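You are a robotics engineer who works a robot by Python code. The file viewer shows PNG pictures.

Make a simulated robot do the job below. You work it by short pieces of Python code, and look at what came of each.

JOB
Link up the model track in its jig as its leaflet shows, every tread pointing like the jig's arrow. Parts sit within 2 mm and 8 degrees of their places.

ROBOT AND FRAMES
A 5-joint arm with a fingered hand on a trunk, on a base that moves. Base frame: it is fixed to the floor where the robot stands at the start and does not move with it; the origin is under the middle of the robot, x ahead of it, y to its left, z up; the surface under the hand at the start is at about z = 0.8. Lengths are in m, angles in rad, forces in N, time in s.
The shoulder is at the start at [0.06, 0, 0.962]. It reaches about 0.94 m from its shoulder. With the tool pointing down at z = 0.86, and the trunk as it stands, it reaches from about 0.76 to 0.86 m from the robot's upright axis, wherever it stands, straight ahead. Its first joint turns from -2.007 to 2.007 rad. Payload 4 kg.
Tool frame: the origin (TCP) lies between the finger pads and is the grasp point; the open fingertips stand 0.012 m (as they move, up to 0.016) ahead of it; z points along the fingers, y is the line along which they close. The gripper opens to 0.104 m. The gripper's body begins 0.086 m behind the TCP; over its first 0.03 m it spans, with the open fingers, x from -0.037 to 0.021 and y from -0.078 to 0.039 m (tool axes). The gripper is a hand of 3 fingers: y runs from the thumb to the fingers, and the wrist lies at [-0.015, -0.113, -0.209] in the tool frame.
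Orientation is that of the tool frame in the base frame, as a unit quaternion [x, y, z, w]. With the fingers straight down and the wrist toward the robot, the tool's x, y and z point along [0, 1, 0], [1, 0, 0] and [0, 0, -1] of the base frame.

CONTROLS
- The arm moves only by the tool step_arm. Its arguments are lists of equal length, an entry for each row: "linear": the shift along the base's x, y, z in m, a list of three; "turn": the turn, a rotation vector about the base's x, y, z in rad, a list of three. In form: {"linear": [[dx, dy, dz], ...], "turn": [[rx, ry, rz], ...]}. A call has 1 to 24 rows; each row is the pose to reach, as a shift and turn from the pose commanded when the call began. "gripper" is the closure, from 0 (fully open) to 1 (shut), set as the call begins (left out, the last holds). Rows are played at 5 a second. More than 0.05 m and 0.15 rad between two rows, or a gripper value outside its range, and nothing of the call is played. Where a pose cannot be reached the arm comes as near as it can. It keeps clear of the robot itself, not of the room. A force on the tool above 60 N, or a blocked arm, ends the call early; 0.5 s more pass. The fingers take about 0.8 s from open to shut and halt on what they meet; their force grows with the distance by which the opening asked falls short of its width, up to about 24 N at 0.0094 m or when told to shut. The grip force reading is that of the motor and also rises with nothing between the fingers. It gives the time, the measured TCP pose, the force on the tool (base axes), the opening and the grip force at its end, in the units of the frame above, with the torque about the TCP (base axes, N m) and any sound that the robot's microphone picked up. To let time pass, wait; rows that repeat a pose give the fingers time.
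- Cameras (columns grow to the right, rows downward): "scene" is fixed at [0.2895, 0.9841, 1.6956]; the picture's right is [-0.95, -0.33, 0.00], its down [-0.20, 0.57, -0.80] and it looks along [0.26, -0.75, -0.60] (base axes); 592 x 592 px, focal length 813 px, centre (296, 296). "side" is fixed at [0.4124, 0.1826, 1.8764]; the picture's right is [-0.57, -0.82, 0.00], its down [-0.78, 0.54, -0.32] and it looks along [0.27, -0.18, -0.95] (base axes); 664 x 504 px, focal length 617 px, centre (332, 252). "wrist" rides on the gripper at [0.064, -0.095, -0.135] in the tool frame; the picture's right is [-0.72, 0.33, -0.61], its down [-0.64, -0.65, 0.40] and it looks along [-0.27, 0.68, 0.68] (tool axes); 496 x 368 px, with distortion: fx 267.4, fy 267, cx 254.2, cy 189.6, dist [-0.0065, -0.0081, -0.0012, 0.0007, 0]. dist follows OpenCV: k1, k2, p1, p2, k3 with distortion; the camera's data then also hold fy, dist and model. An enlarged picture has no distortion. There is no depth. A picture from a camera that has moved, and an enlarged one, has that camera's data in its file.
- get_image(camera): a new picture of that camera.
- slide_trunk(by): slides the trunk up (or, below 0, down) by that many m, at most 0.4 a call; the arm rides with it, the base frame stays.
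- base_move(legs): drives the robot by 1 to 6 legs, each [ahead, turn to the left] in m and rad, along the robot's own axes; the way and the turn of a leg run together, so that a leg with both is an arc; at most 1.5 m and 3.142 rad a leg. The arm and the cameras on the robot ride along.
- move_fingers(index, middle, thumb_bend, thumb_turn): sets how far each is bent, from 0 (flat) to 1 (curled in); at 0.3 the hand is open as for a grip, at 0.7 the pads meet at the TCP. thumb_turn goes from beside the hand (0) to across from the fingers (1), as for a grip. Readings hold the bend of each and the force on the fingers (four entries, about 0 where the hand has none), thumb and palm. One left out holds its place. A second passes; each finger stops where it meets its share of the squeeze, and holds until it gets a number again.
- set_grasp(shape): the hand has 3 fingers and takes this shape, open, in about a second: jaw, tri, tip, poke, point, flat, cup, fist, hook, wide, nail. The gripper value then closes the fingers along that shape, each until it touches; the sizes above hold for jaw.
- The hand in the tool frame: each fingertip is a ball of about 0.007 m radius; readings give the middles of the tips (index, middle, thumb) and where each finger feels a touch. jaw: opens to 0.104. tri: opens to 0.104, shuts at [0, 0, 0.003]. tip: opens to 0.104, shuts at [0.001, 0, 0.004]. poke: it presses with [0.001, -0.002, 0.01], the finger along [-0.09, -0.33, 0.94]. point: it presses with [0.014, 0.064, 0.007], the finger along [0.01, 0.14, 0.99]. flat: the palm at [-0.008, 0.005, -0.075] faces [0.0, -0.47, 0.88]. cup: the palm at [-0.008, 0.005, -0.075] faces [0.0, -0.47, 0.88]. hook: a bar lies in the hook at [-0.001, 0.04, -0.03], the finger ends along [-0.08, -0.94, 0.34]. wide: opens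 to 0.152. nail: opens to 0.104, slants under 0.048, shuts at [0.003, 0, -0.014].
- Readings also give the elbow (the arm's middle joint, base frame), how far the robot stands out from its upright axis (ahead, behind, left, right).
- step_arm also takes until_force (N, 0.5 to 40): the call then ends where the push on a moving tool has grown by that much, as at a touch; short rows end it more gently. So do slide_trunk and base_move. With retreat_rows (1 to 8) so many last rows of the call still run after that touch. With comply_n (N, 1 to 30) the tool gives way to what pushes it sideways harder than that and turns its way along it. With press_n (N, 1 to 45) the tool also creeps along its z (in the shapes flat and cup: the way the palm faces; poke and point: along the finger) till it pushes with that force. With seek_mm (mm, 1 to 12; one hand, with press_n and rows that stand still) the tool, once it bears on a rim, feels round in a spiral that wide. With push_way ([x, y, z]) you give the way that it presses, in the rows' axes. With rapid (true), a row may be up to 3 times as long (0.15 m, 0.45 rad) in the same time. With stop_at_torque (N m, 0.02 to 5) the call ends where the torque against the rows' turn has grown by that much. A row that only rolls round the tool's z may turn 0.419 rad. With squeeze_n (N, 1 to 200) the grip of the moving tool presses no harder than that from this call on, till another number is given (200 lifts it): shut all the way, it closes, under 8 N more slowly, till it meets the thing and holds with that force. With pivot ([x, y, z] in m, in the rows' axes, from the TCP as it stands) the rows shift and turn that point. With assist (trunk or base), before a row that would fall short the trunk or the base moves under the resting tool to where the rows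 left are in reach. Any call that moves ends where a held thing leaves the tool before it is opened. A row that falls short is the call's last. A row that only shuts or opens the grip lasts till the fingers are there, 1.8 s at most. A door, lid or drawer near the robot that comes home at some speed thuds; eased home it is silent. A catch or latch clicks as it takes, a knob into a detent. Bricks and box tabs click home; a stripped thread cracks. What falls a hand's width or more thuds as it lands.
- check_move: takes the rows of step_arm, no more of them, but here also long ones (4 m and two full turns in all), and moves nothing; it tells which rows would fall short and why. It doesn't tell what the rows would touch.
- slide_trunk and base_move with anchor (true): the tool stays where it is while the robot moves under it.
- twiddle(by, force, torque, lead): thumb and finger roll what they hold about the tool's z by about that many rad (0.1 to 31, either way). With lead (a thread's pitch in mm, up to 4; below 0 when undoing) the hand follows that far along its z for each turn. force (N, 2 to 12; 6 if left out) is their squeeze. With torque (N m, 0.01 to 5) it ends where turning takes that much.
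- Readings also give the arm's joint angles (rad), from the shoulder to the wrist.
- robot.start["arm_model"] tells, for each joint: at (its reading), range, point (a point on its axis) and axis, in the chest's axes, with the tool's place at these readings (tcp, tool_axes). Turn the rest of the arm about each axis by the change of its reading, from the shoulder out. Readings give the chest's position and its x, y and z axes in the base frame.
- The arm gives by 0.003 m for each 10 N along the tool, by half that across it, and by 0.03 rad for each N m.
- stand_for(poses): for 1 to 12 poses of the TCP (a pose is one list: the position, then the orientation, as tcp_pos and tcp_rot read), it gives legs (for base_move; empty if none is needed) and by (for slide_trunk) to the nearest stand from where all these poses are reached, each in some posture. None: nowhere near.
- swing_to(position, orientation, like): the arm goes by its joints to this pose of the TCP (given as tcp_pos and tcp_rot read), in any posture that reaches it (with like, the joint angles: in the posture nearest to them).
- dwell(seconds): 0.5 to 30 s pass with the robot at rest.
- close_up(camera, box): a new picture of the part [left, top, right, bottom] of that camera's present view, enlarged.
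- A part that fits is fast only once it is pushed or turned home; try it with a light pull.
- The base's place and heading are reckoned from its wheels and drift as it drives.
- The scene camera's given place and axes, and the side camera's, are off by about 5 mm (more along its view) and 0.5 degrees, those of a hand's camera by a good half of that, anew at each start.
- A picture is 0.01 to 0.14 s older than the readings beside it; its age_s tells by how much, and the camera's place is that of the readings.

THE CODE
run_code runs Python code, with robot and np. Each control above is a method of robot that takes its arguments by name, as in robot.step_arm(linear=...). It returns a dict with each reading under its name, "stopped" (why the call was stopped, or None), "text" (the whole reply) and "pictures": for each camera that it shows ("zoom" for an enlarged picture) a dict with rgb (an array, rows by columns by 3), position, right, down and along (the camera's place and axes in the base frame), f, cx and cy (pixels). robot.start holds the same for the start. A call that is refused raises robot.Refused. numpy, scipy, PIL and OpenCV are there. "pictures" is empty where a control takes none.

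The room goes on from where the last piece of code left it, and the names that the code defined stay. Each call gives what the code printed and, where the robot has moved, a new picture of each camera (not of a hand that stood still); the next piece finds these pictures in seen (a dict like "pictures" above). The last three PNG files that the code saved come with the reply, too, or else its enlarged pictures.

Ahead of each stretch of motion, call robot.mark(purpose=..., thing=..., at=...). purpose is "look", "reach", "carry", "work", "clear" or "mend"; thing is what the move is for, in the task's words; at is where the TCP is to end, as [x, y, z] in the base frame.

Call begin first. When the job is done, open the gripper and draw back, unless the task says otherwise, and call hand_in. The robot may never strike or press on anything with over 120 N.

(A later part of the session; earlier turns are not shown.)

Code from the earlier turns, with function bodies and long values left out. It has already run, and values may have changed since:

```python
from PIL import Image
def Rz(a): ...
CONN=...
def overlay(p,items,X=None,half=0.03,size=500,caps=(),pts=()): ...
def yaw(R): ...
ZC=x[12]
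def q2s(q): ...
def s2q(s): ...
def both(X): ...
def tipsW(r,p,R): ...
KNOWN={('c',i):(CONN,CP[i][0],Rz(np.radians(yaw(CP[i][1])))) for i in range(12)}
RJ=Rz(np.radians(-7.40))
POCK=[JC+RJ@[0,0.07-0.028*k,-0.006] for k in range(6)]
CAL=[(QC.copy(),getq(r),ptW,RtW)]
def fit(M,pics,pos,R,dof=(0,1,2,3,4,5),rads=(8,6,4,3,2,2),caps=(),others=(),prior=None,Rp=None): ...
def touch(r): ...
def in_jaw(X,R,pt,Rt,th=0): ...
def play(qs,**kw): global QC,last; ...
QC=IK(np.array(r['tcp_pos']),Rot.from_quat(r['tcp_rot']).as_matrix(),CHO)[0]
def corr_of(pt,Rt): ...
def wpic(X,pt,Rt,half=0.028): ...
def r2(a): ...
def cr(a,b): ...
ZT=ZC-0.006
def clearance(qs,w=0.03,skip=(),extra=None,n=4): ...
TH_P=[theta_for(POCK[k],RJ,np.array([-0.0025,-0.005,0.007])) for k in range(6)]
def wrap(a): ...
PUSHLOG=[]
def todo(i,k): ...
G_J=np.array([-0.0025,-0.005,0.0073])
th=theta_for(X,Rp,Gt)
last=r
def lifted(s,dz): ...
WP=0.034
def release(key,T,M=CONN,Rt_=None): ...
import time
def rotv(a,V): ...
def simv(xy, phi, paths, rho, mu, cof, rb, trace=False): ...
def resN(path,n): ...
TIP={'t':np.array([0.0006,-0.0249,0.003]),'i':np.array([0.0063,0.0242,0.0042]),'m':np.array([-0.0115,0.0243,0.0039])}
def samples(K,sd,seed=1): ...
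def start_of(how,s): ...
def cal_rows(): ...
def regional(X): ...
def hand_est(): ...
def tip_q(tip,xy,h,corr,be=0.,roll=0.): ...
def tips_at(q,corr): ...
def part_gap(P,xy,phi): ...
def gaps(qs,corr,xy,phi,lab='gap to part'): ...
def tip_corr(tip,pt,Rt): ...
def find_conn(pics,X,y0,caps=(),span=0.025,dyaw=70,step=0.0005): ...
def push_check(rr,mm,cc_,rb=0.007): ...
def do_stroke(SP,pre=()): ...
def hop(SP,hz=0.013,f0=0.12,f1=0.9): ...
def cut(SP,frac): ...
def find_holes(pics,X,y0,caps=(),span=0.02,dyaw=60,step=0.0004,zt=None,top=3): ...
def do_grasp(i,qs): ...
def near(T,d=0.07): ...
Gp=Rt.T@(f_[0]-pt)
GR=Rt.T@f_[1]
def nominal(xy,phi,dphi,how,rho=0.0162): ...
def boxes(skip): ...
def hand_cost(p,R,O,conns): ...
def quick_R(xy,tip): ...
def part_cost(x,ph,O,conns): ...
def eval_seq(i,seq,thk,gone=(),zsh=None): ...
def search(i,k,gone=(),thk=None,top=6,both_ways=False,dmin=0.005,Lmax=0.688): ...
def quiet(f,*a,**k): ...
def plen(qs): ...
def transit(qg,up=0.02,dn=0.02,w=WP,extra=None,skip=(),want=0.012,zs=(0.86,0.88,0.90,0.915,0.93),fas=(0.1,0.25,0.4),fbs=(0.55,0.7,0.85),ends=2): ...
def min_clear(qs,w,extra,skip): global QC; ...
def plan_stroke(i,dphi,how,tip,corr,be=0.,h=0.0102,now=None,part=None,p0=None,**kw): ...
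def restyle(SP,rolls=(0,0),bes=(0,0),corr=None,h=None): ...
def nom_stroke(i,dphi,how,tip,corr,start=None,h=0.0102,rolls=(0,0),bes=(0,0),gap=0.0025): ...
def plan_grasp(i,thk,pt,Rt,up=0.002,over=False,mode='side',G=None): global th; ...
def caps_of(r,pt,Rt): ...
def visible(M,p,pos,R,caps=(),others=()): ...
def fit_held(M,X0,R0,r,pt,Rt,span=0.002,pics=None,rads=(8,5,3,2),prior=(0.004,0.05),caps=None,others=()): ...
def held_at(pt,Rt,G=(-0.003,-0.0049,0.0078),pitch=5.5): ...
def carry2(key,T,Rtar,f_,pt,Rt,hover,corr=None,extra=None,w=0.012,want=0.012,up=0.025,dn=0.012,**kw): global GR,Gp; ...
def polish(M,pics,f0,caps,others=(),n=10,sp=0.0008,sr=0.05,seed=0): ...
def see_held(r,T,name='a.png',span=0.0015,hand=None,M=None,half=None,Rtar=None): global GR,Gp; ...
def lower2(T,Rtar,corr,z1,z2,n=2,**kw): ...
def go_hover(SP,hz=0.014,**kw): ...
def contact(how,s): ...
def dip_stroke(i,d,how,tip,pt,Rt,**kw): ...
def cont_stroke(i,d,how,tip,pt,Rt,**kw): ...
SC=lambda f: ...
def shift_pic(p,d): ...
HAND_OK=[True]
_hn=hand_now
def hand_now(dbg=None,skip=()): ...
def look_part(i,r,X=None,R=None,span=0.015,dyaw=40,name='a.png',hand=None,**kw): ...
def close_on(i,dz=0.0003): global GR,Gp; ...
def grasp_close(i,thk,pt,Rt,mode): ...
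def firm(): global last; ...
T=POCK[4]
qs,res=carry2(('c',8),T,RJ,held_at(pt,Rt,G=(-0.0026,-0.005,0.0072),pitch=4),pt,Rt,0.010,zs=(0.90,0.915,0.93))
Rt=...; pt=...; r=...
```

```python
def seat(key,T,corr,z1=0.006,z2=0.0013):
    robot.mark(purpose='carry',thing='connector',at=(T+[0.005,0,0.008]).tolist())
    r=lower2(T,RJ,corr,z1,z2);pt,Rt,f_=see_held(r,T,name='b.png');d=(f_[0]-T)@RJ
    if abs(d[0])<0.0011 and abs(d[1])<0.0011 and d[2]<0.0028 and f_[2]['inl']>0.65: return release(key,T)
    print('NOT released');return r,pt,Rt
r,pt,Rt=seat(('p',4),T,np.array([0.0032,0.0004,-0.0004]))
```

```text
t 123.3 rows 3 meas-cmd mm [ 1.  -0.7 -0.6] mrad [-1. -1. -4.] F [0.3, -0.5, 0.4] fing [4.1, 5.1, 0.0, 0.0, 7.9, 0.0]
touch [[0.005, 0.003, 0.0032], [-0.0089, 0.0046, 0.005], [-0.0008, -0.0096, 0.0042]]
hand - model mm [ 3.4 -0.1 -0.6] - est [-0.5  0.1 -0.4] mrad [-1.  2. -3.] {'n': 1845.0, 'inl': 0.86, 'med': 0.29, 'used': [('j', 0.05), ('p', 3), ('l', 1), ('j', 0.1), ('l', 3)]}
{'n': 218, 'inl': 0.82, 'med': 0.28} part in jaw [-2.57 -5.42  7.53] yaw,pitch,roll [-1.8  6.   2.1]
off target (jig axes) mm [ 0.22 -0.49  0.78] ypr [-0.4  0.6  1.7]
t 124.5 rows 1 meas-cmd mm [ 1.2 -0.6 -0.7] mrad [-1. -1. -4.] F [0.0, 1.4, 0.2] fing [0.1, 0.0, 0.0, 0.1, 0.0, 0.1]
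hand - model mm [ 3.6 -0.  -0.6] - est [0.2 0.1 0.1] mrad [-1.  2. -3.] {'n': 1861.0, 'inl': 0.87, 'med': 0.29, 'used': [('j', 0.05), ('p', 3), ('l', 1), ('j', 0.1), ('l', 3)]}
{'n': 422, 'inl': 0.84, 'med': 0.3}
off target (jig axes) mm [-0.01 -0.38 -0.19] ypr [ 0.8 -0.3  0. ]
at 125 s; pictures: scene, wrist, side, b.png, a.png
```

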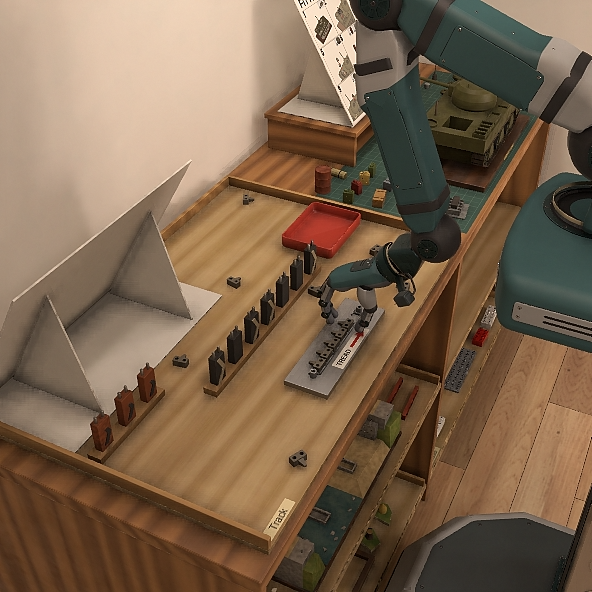

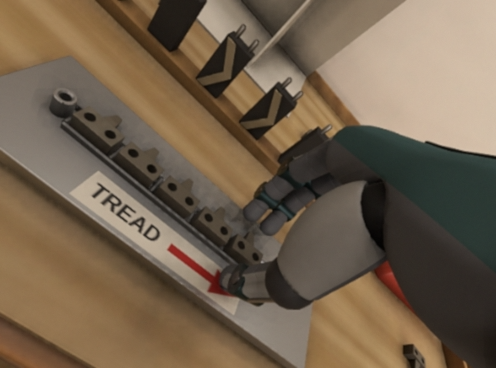

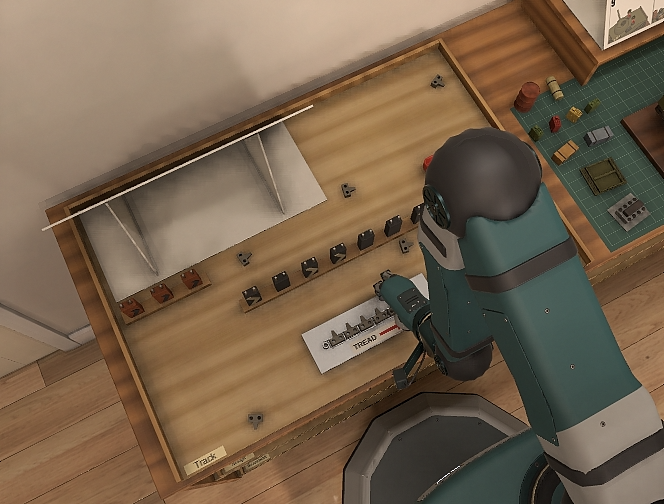

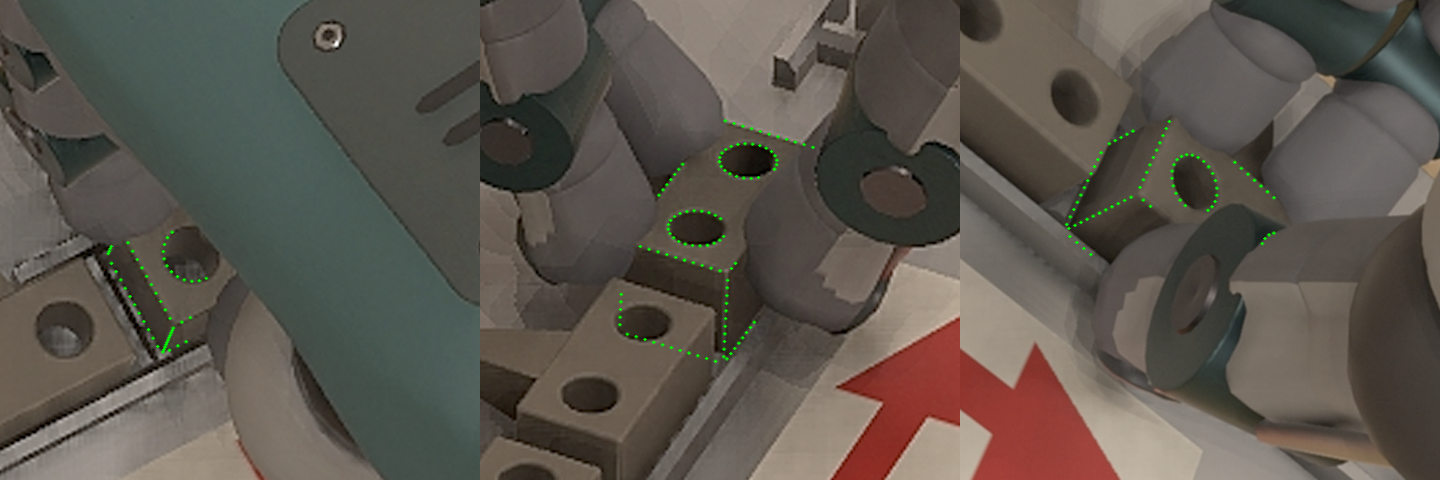

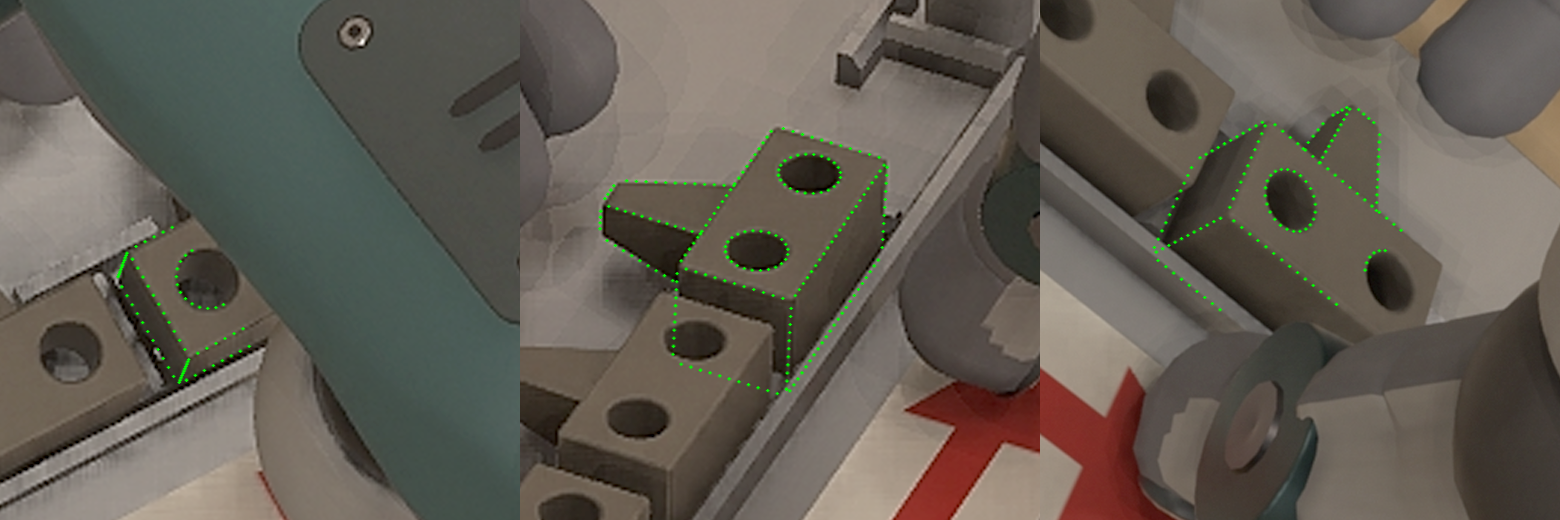

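```python
search(9,5,top=12)
```

```text
conn 9 gone () turn 134
   0.178 [('end', 'm', 134)] 6.9 self0 0.68 [ 0.803 -0.392]
   0.179 [('back', 'i', 134)] -1.4 self0 0.681 [ 0.882 -0.353]
   0.192 [('end', 'i', 34), ('horn', 'i', 101)] 5.8 hand0 0.685 [ 0.891 -0.366]
   0.203 [('end', 'm', 34), ('horn', 'i', 101)] 6.9 self0 0.685 [ 0.891 -0.366]
   0.212 [('end', 'm', 54), ('horn', 'i', 80)] 6.9 self0 0.68 [ 0.872 -0.357]
   0.213 [('end', 'm', 94), ('front', 't', 40)] 5.7 hand1 0.68 [ 0.836 -0.385]
   0.219 [('end', 'm', 74), ('horn', 'i', 60)] 6.9 self0 0.68 [ 0.851 -0.356]
   0.22 [('end', 'm', 74), ('front', 't', 60)] 2.8 hand1 0.68 [ 0.852 -0.39 ]
   0.225 [('end', 'm', 94), ('horn', 'i', 40)] 6.9 self0 0.68 [ 0.831 -0.362]
   0.226 [('back', 'm', 134)] -5.2 self0 0.68 [ 0.882 -0.353]
   0.248 [('end', 'm', 74), ('horn', 't', 60)] 6.9 self0 0.683 [ 0.851 -0.356]
   0.259 [('end', 'm', 74), ('front', 'i', 60)] 2.6 self1 0.68 [ 0.852 -0.39 ]
at 125 s; pictures: none, as the robot has not moved
```

```python
rr,mm,cc_=[a.ravel() for a in np.meshgrid([0.014,0.015,0.016,0.017,0.018],[0.0,0.05,0.1,0.15,0.2,0.3],[0.0,0.001,0.002],indexing='ij')];N=len(rr);best=[]
for rb in (0.0065,0.007,0.0075):
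    E=[]
    for x0,p0,pa,x1,p1 in PUSHLOG:
        P_=resN(pa,200);xy,ph=simv(np.tile(x0,(N,1)),np.full(N,p0),np.repeat(P_[:,None,:],N,1),rr,mm,cc_,rb);E.append(np.c_[np.degrees(wrap(ph-p1))/2,rotv(np.full(N,-p1),xy-x1)*1000])
    E=np.array(E);J=np.sqrt(np.minimum(E**2,16).mean((0,2)))
    for j in np.argsort(J)[:3]: best.append((J[j],rb,rr[j],mm[j],cc_[j],E[:,j]))
best.sort(key=lambda t:t[0])
for b in best[:6]: print(np.round(b[:5],4))
print((best[0][5]*[2,1,1]).round(1))
```

```text
[1.0413 0.007  0.017  0.1    0.001 ]
[1.0575 0.007  0.017  0.1    0.002 ]
[1.0606 0.0065 0.017  0.1    0.002 ]
[1.0781 0.0065 0.017  0.15   0.001 ]
[1.1078 0.0065 0.017  0.1    0.001 ]
[1.1347 0.0075 0.017  0.1    0.001 ]
[[-0.3  0.   0.3]
 [ 0.6  0.   0. ]
 [ 3.1  0.9  1.5]
 [ 2.2  3.7 -0.5]
 [-1.  -0.2  1.6]
 [ 2.4  1.  -0.1]
 [ 0.5  0.8  0.4]
 [ 0.6  0.4 -0.8]
 [ 3.6  0.3  0.3]
 [-1.5 -0.  -1.1]]
at 125 s; pictures: none, as the robot has not moved
```

```python
PRI=dict(rho=(0.016,0.018),mu=(0.05,0.15))
def track_path(xy,phi,dphi,how,start=None,gap=0.0025):
    c,n=contact(how,np.sign(dphi));b=c-n*0.007;xy=np.array(xy[:2])[None];ph=np.array([phi]);one=np.ones(1);tg=np.array([-n[1],n[0]])
    p=xy[0]+r2(phi)@(b-n*gap) if start is None else np.array(start[:2]);W=[p]
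    while abs(ph[0]-phi)<abs(dphi) and len(W)<1500:
        e=(b-r2(-ph[0])@(p-xy[0]))@tg;v=n*0.0002+tg*np.clip(e*0.5,-0.0005,0.0005);p2=p+r2(ph[0])@v
        xy,ph=simv(xy,ph,np.array([p,p2])[:,None,:],0.017*one,0.1*one,0.001*one,0.007);p=p2;W.append(p)
    return np.array(W)
def nom_stroke(i,dphi,how,tip,corr,start=None,h=0.0102,rolls=(0,0),bes=(0,0),gap=0.0025):
    X,Rp=KNOWN[('c',i)][1:];phi=np.radians(yaw(Rp));W=resN(track_path(X,phi,dphi,how,start,gap),141)
    L=np.linalg.norm(np.diff(W,axis=0),axis=1).sum();nr=max(1,int(np.ceil(L/0.007)))
    rho,mu,cof,off,dph=samples(20,0.0007);xy,ph=simv(X[:2]+off,phi+dph*0.5,np.repeat(resN(resN(W,nr+1),141)[:,None,:],20,1),rho,mu,cof,0.007)
    be_=rotv(-ph,W[-1]-xy)*1000
    print('len %.1f turn %.1f +- %.1f'%(L*1000,np.degrees(np.median(ph)-phi),np.degrees(ph.std())),'ends',np.median(xy,0).round(4),'ball in part',np.median(be_,0).round(1),'+-',be_.std(0).round(1))
    return restyle(dict(i=i,qs=[0]*(nr+1),W=W,end=np.median(xy,0),phi=np.median(ph),tip=tip,h=h,corr=corr,be=0,X=X,phi0=phi),rolls,bes)
def contact(how,s):
    c,n={'front':((-6,-10.0),(1,0)),'horn':((16.3,-2.35),(-0.183,0.983)),'end':((-4.3,12),(0,-1)),'back':((6,11),(-1,0))}[how]
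    return np.array([c[0],s*c[1]])/1000,np.array([n[0],s*n[1]],float)
corr=np.array([0.0005,-0.0015,-0.0005])
SP=nom_stroke(9,np.radians(134),'end','m',corr,gap=0.0035)
X_9=KNOWN[('c',9)][1];print(eval_seq(9,[('end','m',np.radians(134))],TH_P[5]))
r,pt,Rt=go_hover(SP)
```

```text
len 133.5 turn 99.4 +- 32.9 ends [ 0.7981 -0.3721] ball in part [-2.6 19. ] +- [14.8 25.2]
((np.float64(0.0019260695904500247), 'hand0'), np.float64(0.6799033050997562), np.float64(0.16965358044694906), array([ 0.7963, -0.3915]), np.float64(-0.4634429682852983))
transit (0.93, 0.25, 0.55) mid clearance 19.1 rows 16
gap to part {'t': np.float64(9.1), 'i': np.float64(4.7), 'm': np.float64(3.3)}
stroke clearance [('tray', 2.4, 21), ('table', 3.1, 2), ('rimR', 20.0, 1), ('rimB', 34.9, 1)] of 21
clearance [(('p', 4), 5.5, 1), (('p', 3), 7.4, 1), ('jig', 10.3, 1), ('table', 17.1, 16), (('l', 4), 19.1, 4), (('l', 5), 21.6, 4)] of 16
t 128.2 rows 16 meas-cmd mm [-0.9 -0.8 -0.8] mrad [-3.  1. -4.] F [-0.4, -0.2, 0.1] fing [0.0, 0.0, 0.0, 0.0, 0.0, 0.1]
no landmarks; est - model [-0.2 -2.3 -1.1] {'n': 0}
fixed cams {'n': 237, 'inl': 0.82, 'med': 0.37} -160.7 wrist {'n': 213, 'inl': 0.88, 'med': 0.34} -161.0 hand shift [-1.   0.4 -0. ]
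conn 9 [ 0.8823 -0.3969  0.8201] yaw -160.9 {'n': 449, 'inl': 0.85, 'med': 0.38} shape | off guess [ 0.  -0.1] -0.4 corr [-1.2 -1.9 -1.1]
tips in part {'t': [19.9, -23.2, 24.5], 'i': [-16.2, 10.6, 23.3], 'm': [-2.7, 22.2, 23.6]}
at 128 s; pictures: scene, wrist, side, a.png
```

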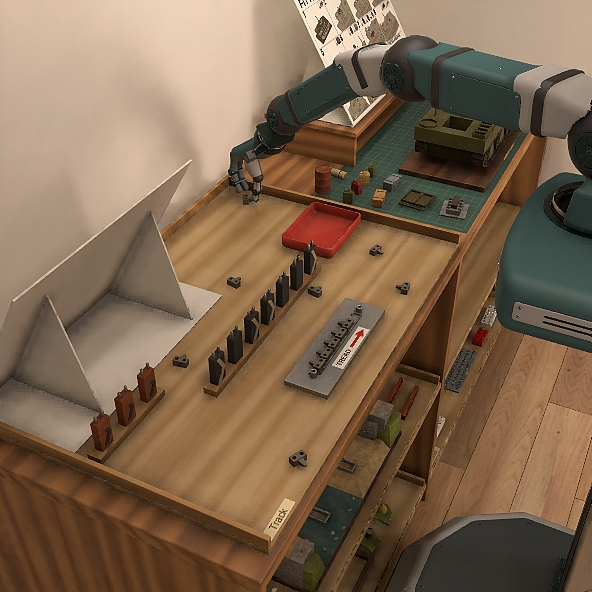

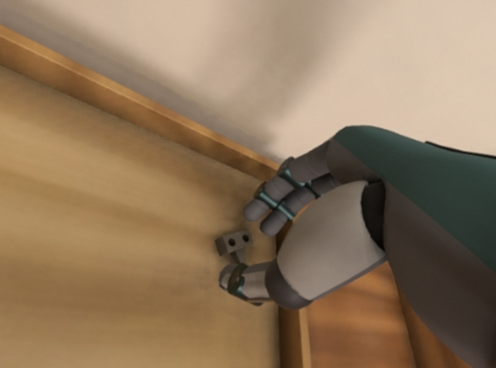

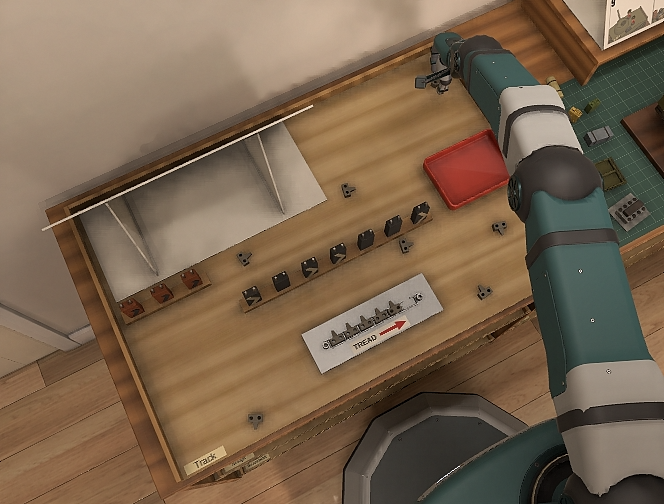

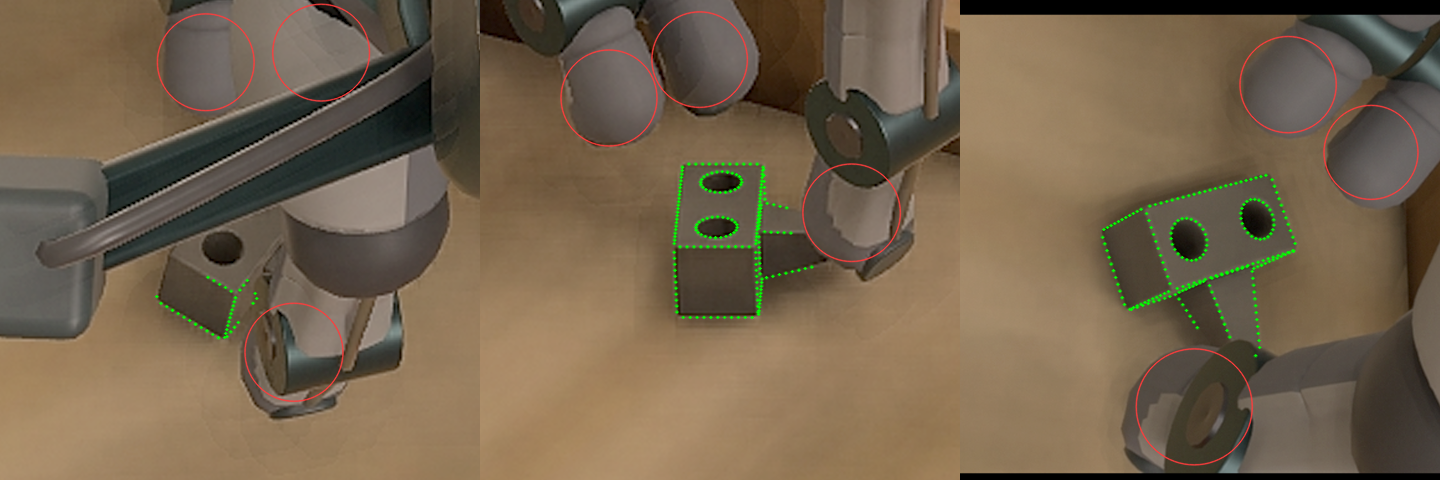

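```python
def cmix(tip,pt,Rt): return (tip_corr(tip,pt,Rt)*2+np.array([0.0003,-0.0015,-0.0004]))/3
def dip_stroke(i,d,how,tip,pt,Rt,c=None,**kw):
    c=(tip_corr(tip,pt,Rt)*2+regional(pt)[:3])/3 if c is None else c
    SP=nom_stroke(i,np.radians(d),how,tip,c,**kw);pre=[s2q(lifted(q2s(SP['qs'][0]),0.006)),SP['qs'][0]]
    res=clearance(pre+SP['qs'][1:],WP,skip=[('c',i)]);assert res[0][1][0]>0.001
    return do_stroke(SP,pre)
def cont_stroke(i,d,how,tip,pt,Rt,c=None,**kw):
    c=(tip_corr(tip,pt,Rt)*2+regional(pt)[:3])/3 if c is None else c
    SP=nom_stroke(i,np.radians(d),how,tip,c,start=pt+Rt@TIP[tip],**kw)
    res=clearance(SP['qs'][1:],WP,skip=[('c',i)]);assert res[0][1][0]>0.001
    return do_stroke(SP)
def ball_in(i,tip,pt,Rt):
    X,Rp=KNOWN[('c',i)][1:];return (Rp.T@(pt+Rt@TIP[tip]-X))[:2]*1000
r,pt,Rt=dip_stroke(9,28,'end','m',pt,Rt,c=cmix('m',pt,Rt),gap=0.003,h=0.0102);todo(9,5)
b=ball_in(9,'m',pt,Rt)
if -7.5<b[0]<2 and 17<b[1]<22:
    r,pt,Rt=cont_stroke(9,26,'end','m',pt,Rt,c=cmix('m',pt,Rt),h=0.0102);todo(9,5)
```

```text
len 30.5 turn 27.8 +- 4.3 ends [ 0.8716 -0.3767] ball in part [-4.3 19. ] +- [2.3 2.8]
clearance [('table', 3.5, 3), ('rimR', 20.8, 2), ('rimB', 34.2, 2), ('wall', 70.0, 2)] of 7
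t 130.0 rows 7 meas-cmd mm [ 0.6 -1.1 -1.1] mrad [-2. -4. -2.] F [0.7, 0.3, -0.3] fing [0.1, 0.0, 0.0, 0.0, 0.1, 0.1]
no landmarks; est - model [ 1.  -1.9 -1.2] {'n': 0}
fixed cams {'n': 160, 'inl': 0.74, 'med': 0.47} -98.7 wrist {'n': 90, 'inl': 0.79, 'med': 0.33} -96.5 hand shift [ 0.6  1.4 -0.5]
conn 9 [ 0.8788 -0.3729  0.8201] yaw -97.6 {'n': 252, 'inl': 0.64, 'med': 0.52} shape | off guess [7.1 3.9] 35.5 corr [ 1.  -1.9 -1.2]
tips in part {'t': [-16.8, -28.4, 10.7], 'i': [-4.4, 19.5, 9.6], 'm': [12.2, 13.2, 9.9]}
turned 63.3 of 27.8 tip off plan [ 1.8 -0.2 -0.3]
left to turn 72.5
at 130 s; pictures: scene, wrist, side, a.png
```

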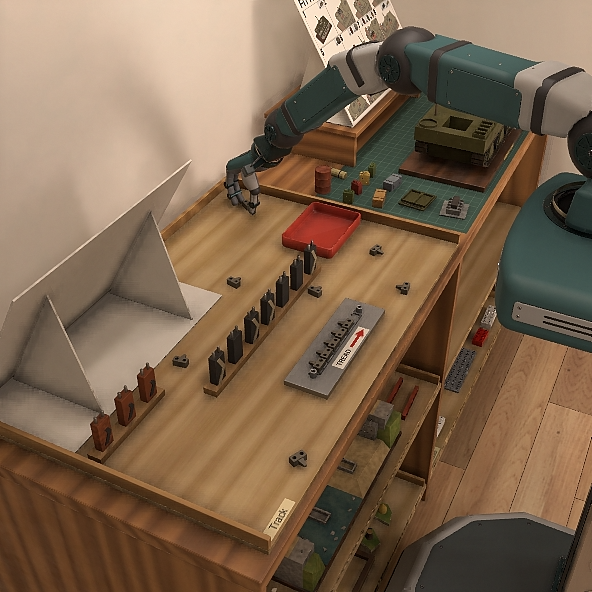

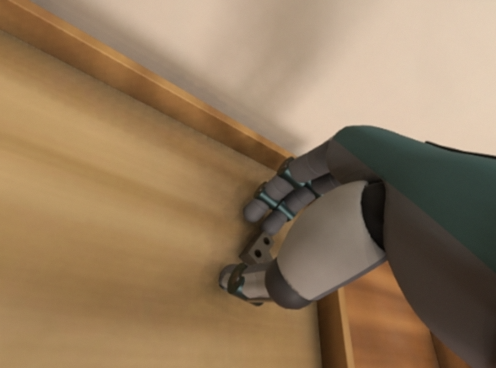

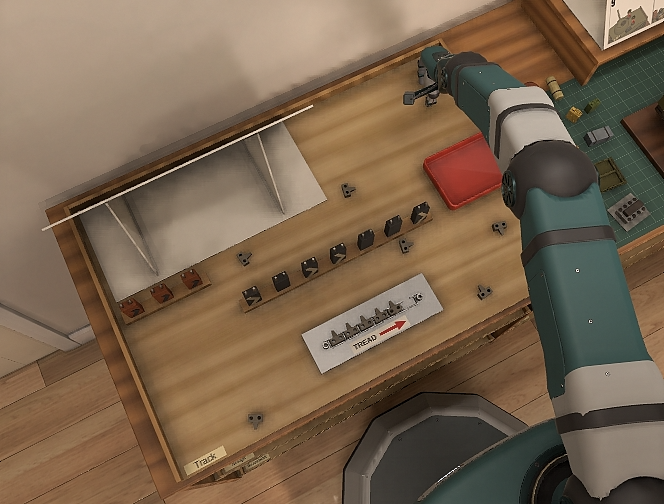

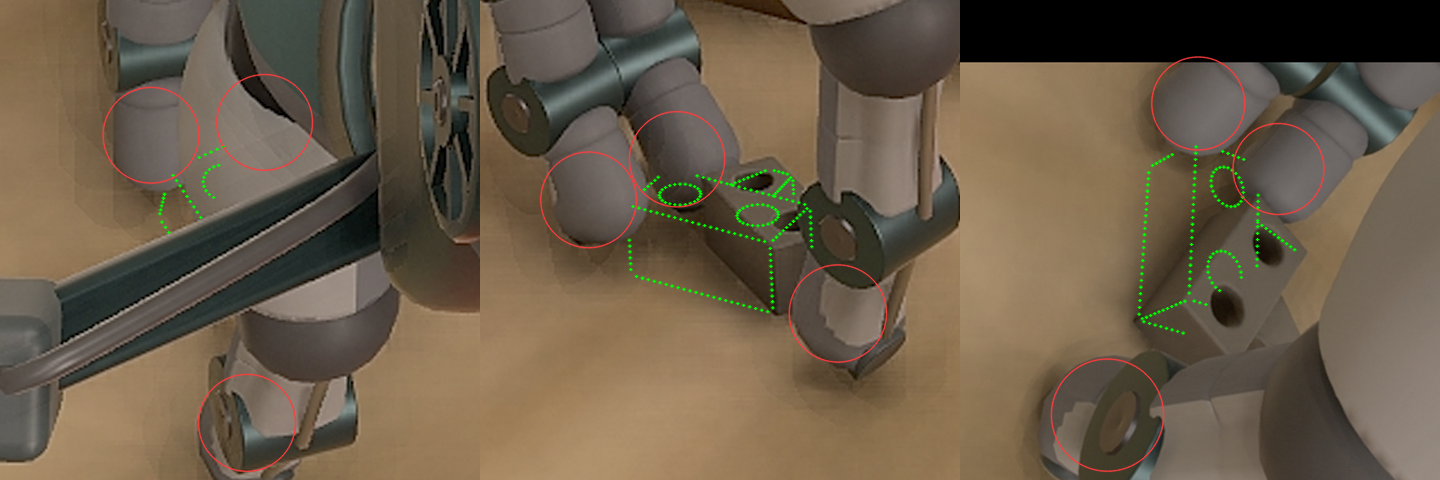

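```python
SC=lambda f:max(f[2]['inl']-0.55,0.01)*f[2]['n']**0.7/(0.1+f[2]['med'])
def tryfit(*a,**k):
    try: return fit(*a,**k)
    except Exception: return (np.array(a[2]),a[3],dict(n=0,inl=0,med=9))
def look_part(i,r,X=None,R=None,span=0.015,dyaw=40,name='a.png',hand=None,**kw):
    pt,Rt=hand or hand_now(skip=[('c',i)]);X=KNOWN[('c',i)][1] if X is None else X;R=KNOWN[('c',i)][2] if R is None else R;X=np.array([X[0],X[1],ZC])
    caps=caps_of(r,pt,Rt);pics=both(X)+[wpic(X,pt,Rt,half=0.034)];Xh,yh,sc_=find_holes(pics,X,yaw(R),caps,span=span,dyaw=dyaw)
    cands=[('holes',Xh,yh),('shape',)+find_conn(pics,X,yaw(R),caps,span=span,dyaw=dyaw)]+[('plan',X+[a,b,0],yaw(R)+c) for a,b,c in ((0,0,0),(0.002,0,5),(-0.002,0,-5),(0,0.002,-5),(0,-0.002,5))];best=None
    for nm,Xg,yg in cands:
        fw=tryfit(CONN,pics[2:],Xg,Rz(np.radians(yg)),(0,1,5),(7,4,3,2),caps=caps);ff=tryfit(CONN,pics[:2],Xg,Rz(np.radians(yg)),(0,1,5),(7,4,3,2),caps=caps)
        a,b=(fw,ff) if SC(fw)>SC(ff) else (ff,fw);ff2=tryfit(CONN,pics[:2] if a is fw else pics[2:],a[0],a[1],(0,1,5),(6,4,3,2),caps=caps)
        if SC(ff2)>SC(b) or np.linalg.norm(b[0]-a[0])>0.004: fw,ff=(a,ff2) if a is fw else (ff2,a)
        if best is None or SC(fw)+SC(ff)>best[0]: best=(SC(fw)+SC(ff),fw,ff,nm)
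    _,fw,ff,nm=best;d=ff[0]-fw[0];print('fixed',ff[2],round(yaw(ff[1]),1),'wrist',fw[2],round(yaw(fw[1]),1),'diff',(d*1000).round(1),nm)
    good=lambda f:f[2]['inl']>0.75 and f[2]['n']>45
    if good(ff) and good(fw) and np.linalg.norm(d)<0.005:
        if not HAND_OK[0]: pt=pt+d;pics[2]=shift_pic(pics[2],d);caps=caps_of(r,pt,Rt)
        f_=fit(CONN,pics,ff[0],ff[1],(0,1,5),(3,2),caps=caps)
    else: f_=max((fw,ff),key=SC)
    X2,ph2=f_[0],np.radians(yaw(f_[1]));KNOWN[('c',i)]=(CONN,X2,f_[1]);FITQ[0]=f_[2]
    print('conn',i,X2.round(4),'yaw',round(yaw(f_[1]),1),f_[2],'| off guess',((X2-X)[:2]*1000).round(1),round(yaw(f_[1]@R.T),1),'corr',(corr_of(pt,Rt)*1000).round(1))
    if name: Image.fromarray(np.hstack([overlay(p,[(CONN,X2,f_[1])],half=0.035,size=480,caps=caps,pts=[(t,0.007) for t in tipsW(r,pt,Rt)]) for p in pics])).save(name)
    print('tips in part',{k:(Rz(-ph2)@(pt+Rt@v-[X2[0],X2[1],ZT])*1000).round(1).tolist() for k,v in TIP.items()});return pt,Rt,X2,ph2
FITQ=[None];t0=time.time()
pt,Rt,X2,ph2=look_part(9,r,np.array([0.8716,-0.3767,ZC]),Rz(np.radians(-133)));print(time.time()-t0)
x0,p0,pa,_,_=PUSHLOG[-1];PUSHLOG[-1]=(x0,p0,pa,X2[:2],ph2);todo(9,5)
```

```text
no landmarks; est - model [ 1.  -1.9 -1.2] {'n': 0}
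fixed {'n': 133, 'inl': 0.94, 'med': 0.29} -131.5 wrist {'n': 114, 'inl': 0.91, 'med': 0.25} -131.3 diff [-0.8 -0.1  0. ] holes
conn 9 [ 0.8715 -0.3764  0.8201] yaw -131.3 {'n': 252, 'inl': 0.93, 'med': 0.28} | off guess [-0.1  0.3] 1.7 corr [ 0.3 -2.1 -1.2]
tips in part {'t': [-5.1, -30.3, 10.7], 'i': [-21.4, 16.3, 9.6], 'm': [-4.1, 20.3, 9.9]}
5.14507532119751
left to turn 105.8
at 130 s; pictures: a.png
```

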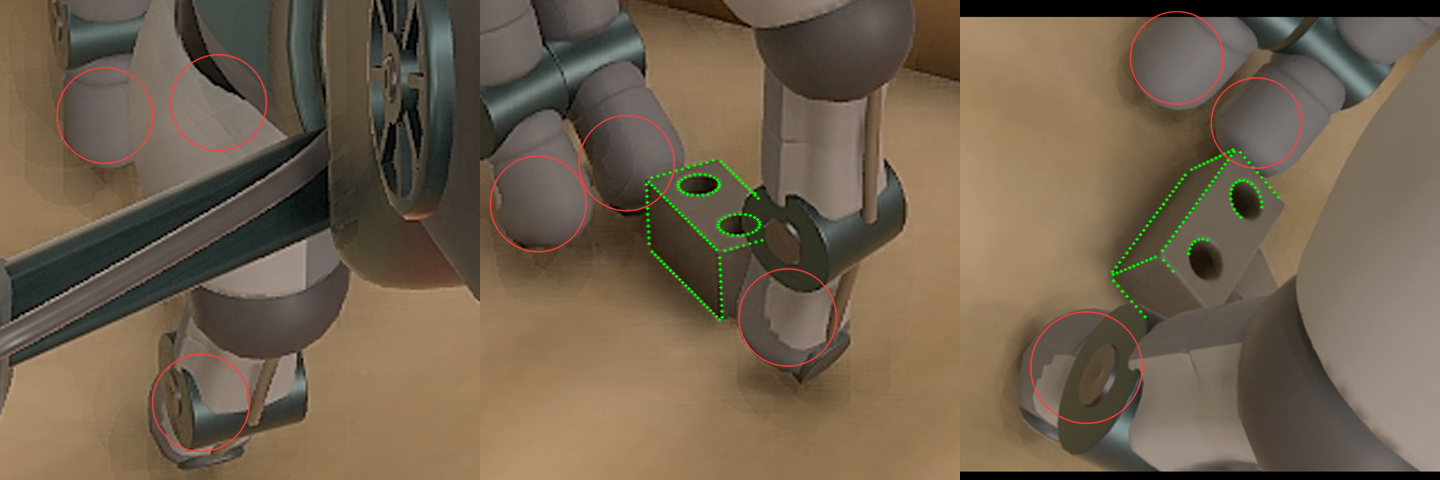

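```python
r,pt,Rt=cont_stroke(9,28,'end','m',pt,Rt,c=cmix('m',pt,Rt),h=0.0102);d=todo(9,5)
for t in 'tim':
    for h in ('horn','front'): print(t,h,eval_seq(9,[(h,t,d)],TH_P[5]))
```

```text
len 28.7 turn 27.1 +- 5.3 ends [ 0.8524 -0.3638] ball in part [-4.1 19. ] +- [2.4 3.7]
clearance [('table', 3.5, 1), ('rimB', 44.8, 1), ('rimR', 51.6, 1), ('tray', 64.9, 5)] of 5
t 131.4 rows 5 meas-cmd mm [ 1.8 -0.6  0.6] mrad [ 1. -6. -5.] F [0.5, -0.3, 0.5] fing [0.1, 0.1, 0.1, 0.0, 0.0, 0.0]
no landmarks; est - model [ 2.  -2.   0.3] {'n': 0}
fixed {'n': 80, 'inl': 0.9, 'med': 0.24} -101.9 wrist {'n': 51, 'inl': 0.94, 'med': 0.17} -101.9 diff [-0.7 -0.1  0. ] plan
conn 9 [ 0.8523 -0.363   0.8201] yaw -101.9 {'n': 132, 'inl': 0.91, 'med': 0.21} | off guess [-0.2  0.8] 2.3 corr [ 1.3 -2.2  0.3]
tips in part {'t': [-27.8, -23.4, 12.2], 'i': [-19.6, 25.3, 11.2], 'm': [-2.5, 20.4, 11.5]}
turned 29.4 of 27.1 tip off plan [ 0.9 -0.4  1.3]
left to turn 76.5
t horn ((np.float64(0.01277502840634314), 'hand0'), np.float64(0.6955431762691806), np.float64(0.0871612553451708), array([ 0.869, -0.35 ]), np.float64(-0.4432326839264491))
t front ((np.float64(0.002148025993517733), 'hand0'), np.float64(0.6831680596123945), np.float64(0.07043040154053061), array([ 0.865, -0.393]), np.float64(-0.4432326839264491))
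i horn ((np.float64(0.013326840149535307), 'self0'), np.float64(0.6593478470950709), np.float64(0.06684970665777829), array([ 0.869, -0.35 ]), np.float64(-0.4432326839264491))
i front ((np.float64(-0.0023169291227774468), 'self0'), np.float64(0.6759098991071616), np.float64(0.09669531024554863), array([ 0.865, -0.393]), np.float64(-0.4432326839264491))
m horn ((np.float64(-0.0052), 'self0'), np.float64(0.6593478470950709), np.float64(0.05694593516744214), array([ 0.869, -0.35 ]), np.float64(-0.4432326839264491))
m front ((np.float64(0.0004888343643041082), 'self0'), np.float64(0.6759098991071616), np.float64(0.0925604222183769), array([ 0.865, -0.393]), np.float64(-0.4432326839264491))
at 131 s; pictures: scene, wrist, side, a.png
```

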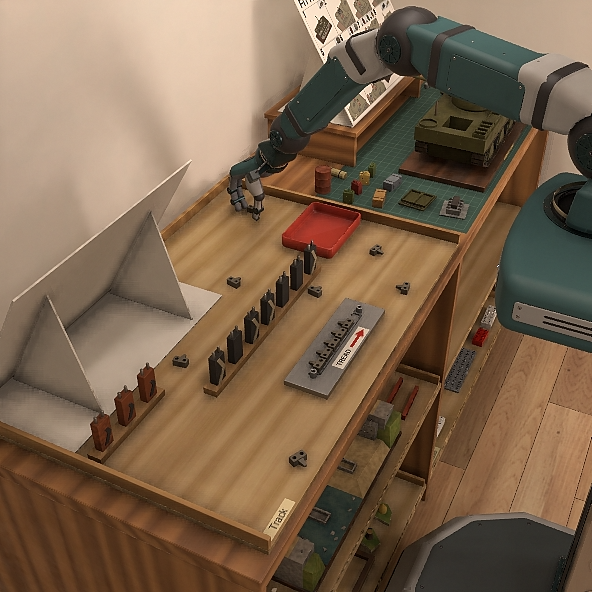

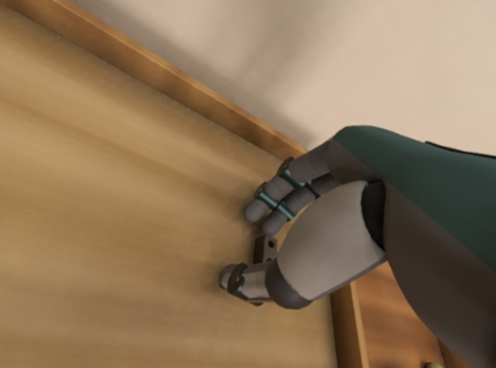

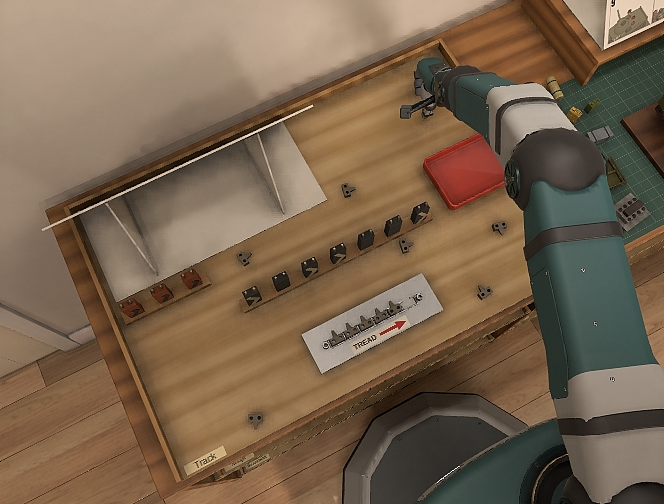

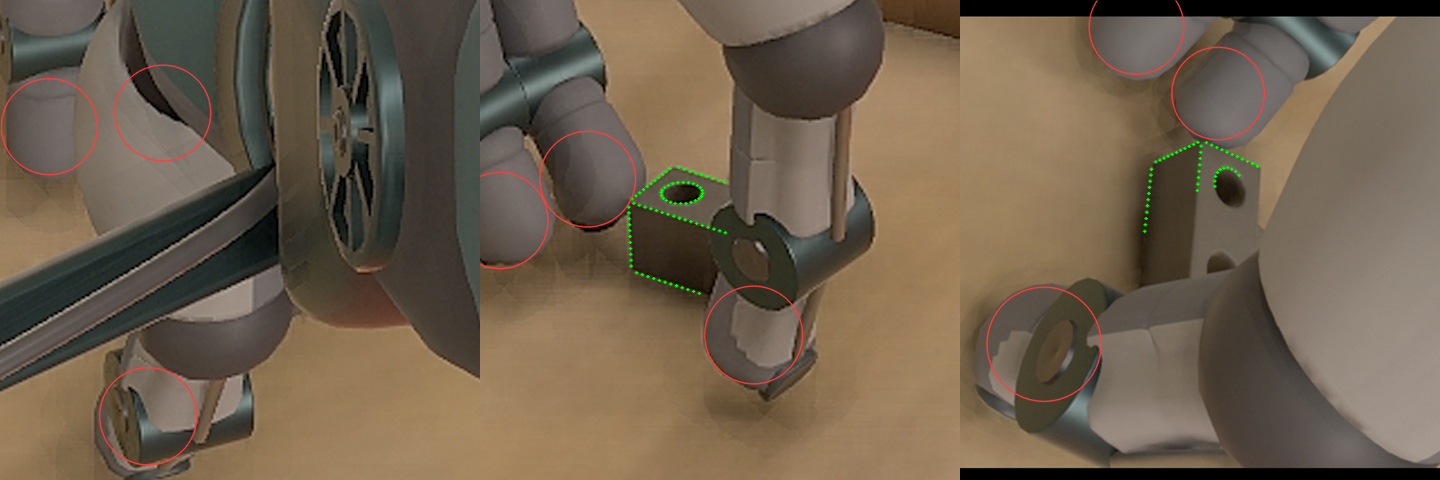

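```python
c=cmix('i',pt,Rt)
SP=plan_stroke(9,np.radians(77),'horn','i',c,p0=[0.0182,-0.0125],iters=20,h=0.0102)
ap=hop(SP,hz=0.014);g=gaps(ap,c,SP['X'],SP['phi0']);res=clearance(ap+SP['qs'][1:],WP,skip=[('c',9)])
if min(g.values())>0.0015 and res[0][1][0]>0.001:
    r,pt,Rt=do_stroke(SP,pre=ap);todo(9,5)
```

```text
stroke len 56.2 mm, turn 76.5 +- 2.8 (min 71 max 82) shift [-20.8  19.9] +- [0.8 2.2] start [ 18.2 -12.5] heading [91. 36.  2.]
other tips {'t': 16.1, 'm': 11.5} ends at [ 0.876  -0.3468] -25.5 ball in part [[16.0, -10.0], [14.0, -10.0], [15.0, -10.0], [20.0, -9.0]]
gap to part {'t': np.float64(17.3), 'i': np.float64(2.1), 'm': np.float64(-0.0)}
gap to part {'t': np.float64(20.0), 'i': np.float64(2.1), 'm': np.float64(4.1)}
clearance [('table', 2.7, 6), ('tray', 28.9, 5), ('rimR', 34.5, 6), ('rimB', 53.0, 14)] of 14
t 134.6 rows 14 meas-cmd mm [ 0.8 -0.7 -1.4] mrad [ 2.  1. -4.] F [-0.1, 0.8, 0.5] fing [0.0, 0.0, 0.0, 0.0, 0.0, 0.0]
no landmarks; est - model [ 1.1 -1.6 -1.2] {'n': 0}
fixed {'n': 321, 'inl': 0.91, 'med': 0.26} -31.1 wrist {'n': 213, 'inl': 0.79, 'med': 0.33} -30.0 diff [-1. -1.  0.] plan
conn 9 [ 0.8757 -0.3461  0.8201] yaw -30.7 {'n': 546, 'inl': 0.87, 'med': 0.34} | off guess [-0.3  0.7] -5.2 corr [ 0.2 -2.5 -1.2]
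tips in part {'t': [-29.3, -15.9, 10.1], 'i': [19.6, -8.4, 8.8], 'm': [20.4, -26.1, 9.1]}
turned 71.2 of 76.5 tip off plan [-0.8 -0.5 -1.4]
left to turn 7.3
at 135 s; pictures: scene, wrist, side, a.png
```

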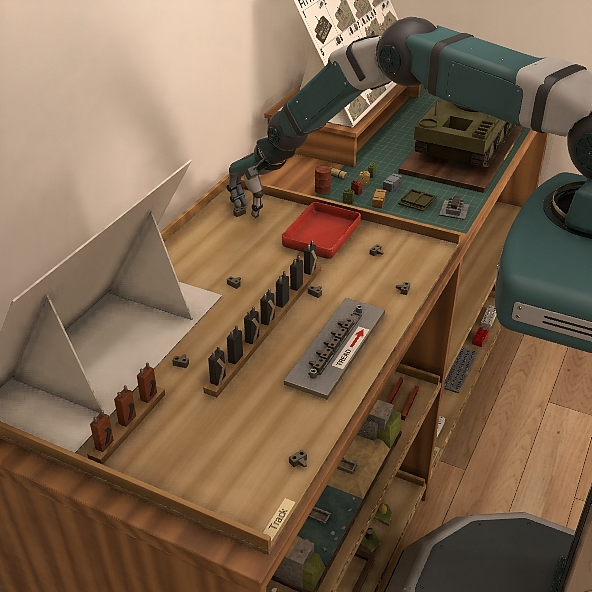

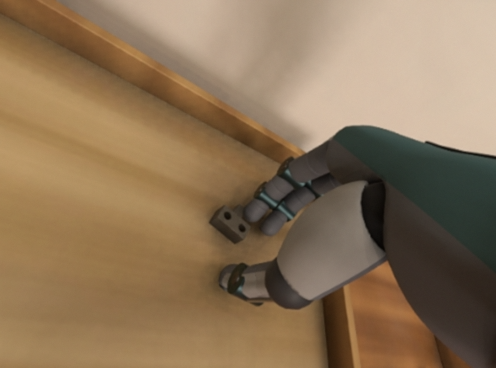

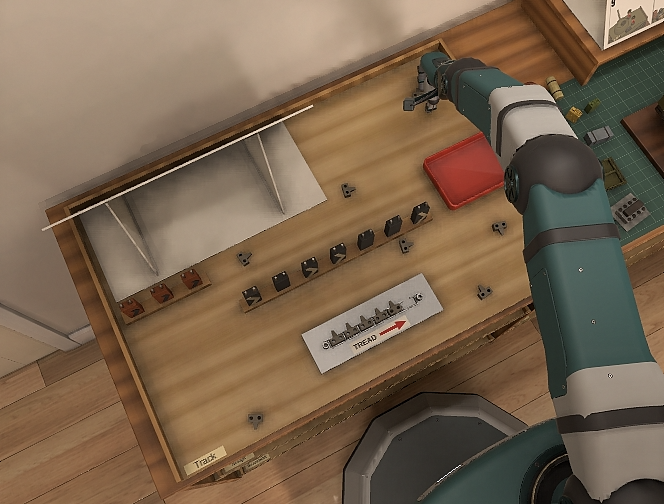

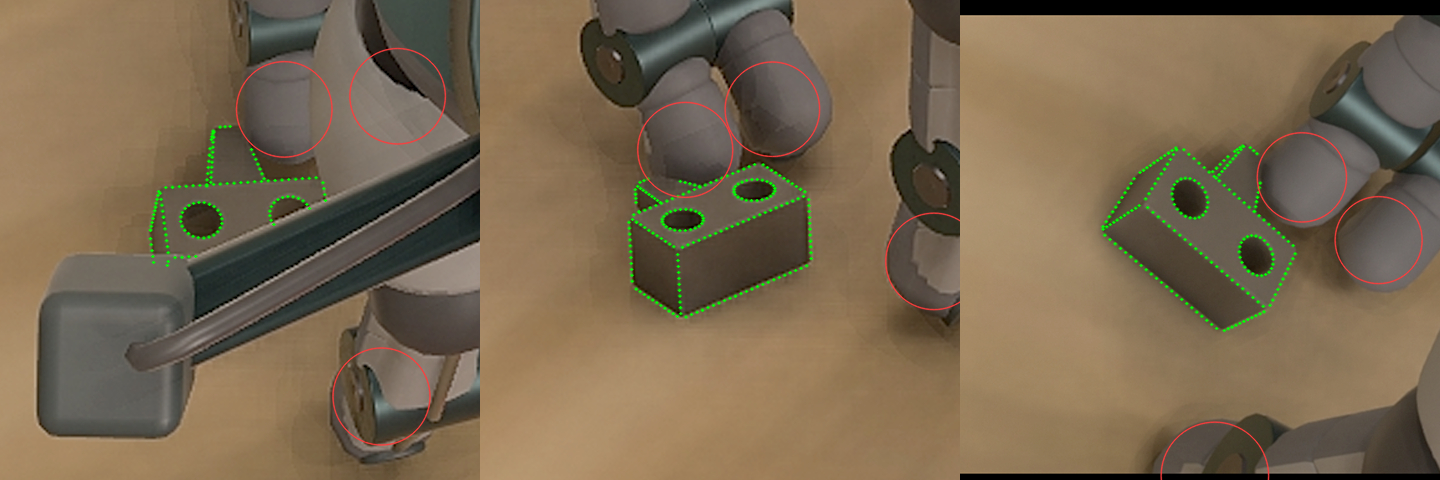

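```python
r,pt,Rt,f_=grasp_close(9,TH_P[5],pt,Rt,'side');r=firm()
```

```text
tilt -1.4 for -2.8 mismatch 5.3
gap after row 1 {'t': np.float64(6.3), 'i': np.float64(3.9), 'm': np.float64(5.5)}
clearance [('table', 2.6, 3), ('rimB', 37.9, 3), ('rimR', 56.9, 1), ('wall', 73.9, 3)] of 3
t 135.6 rows 3 meas-cmd mm [ 1.2 -1.5 -0.6] mrad [ 1. -1. -4.] F [0.6, 0.1, -0.4] fing [0.0, 0.0, 0.1, 0.1, 0.1, 0.1]
no landmarks; est - model [ 1.3 -2.6 -1. ] {'n': 0}
fixed {'n': 165, 'inl': 0.93, 'med': 0.28} -30.0 wrist {'n': 151, 'inl': 0.9, 'med': 0.22} -29.6 diff [-0.4 -0.1  0. ] plan
conn 9 [ 0.8757 -0.3458  0.8201] yaw -29.7 {'n': 326, 'inl': 0.9, 'med': 0.27} | off guess [0.  0.3] 0.9 corr [ 1.  -2.7 -1. ]
tips in part {'t': [-19.6, 1.1, 10.3], 'i': [29.0, 10.5, 8.9], 'm': [30.4, -7.2, 9.6]}
part in jaw [-1.92 -5.47  7.31] yaw,pitch,roll [-4.4 -0.  -0.1]
t 137.1 rows 2 meas-cmd mm [ 0.9 -1.3 -0.2] mrad [ 1. -1. -4.] F [0.6, -0.1, 1.3] fing [3.5, 2.3, 0.0, 0.1, 5.5, 0.1]
touch [[0.0038, 0.0048, 0.0054], [-0.0082, 0.0048, 0.0053], [-0.0001, -0.0103, 0.0042]]
0.0062 10.2
no landmarks; est - model [ 1.5 -1.9  0.1] {'n': 0}
{'n': 68, 'inl': 0.94, 'med': 0.16} part in jaw [-2.85 -4.44  9.06] yaw,pitch,roll [-3.4  4.2 -0. ]
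at 137 s; pictures: scene, wrist, side, a.png, b.png
```

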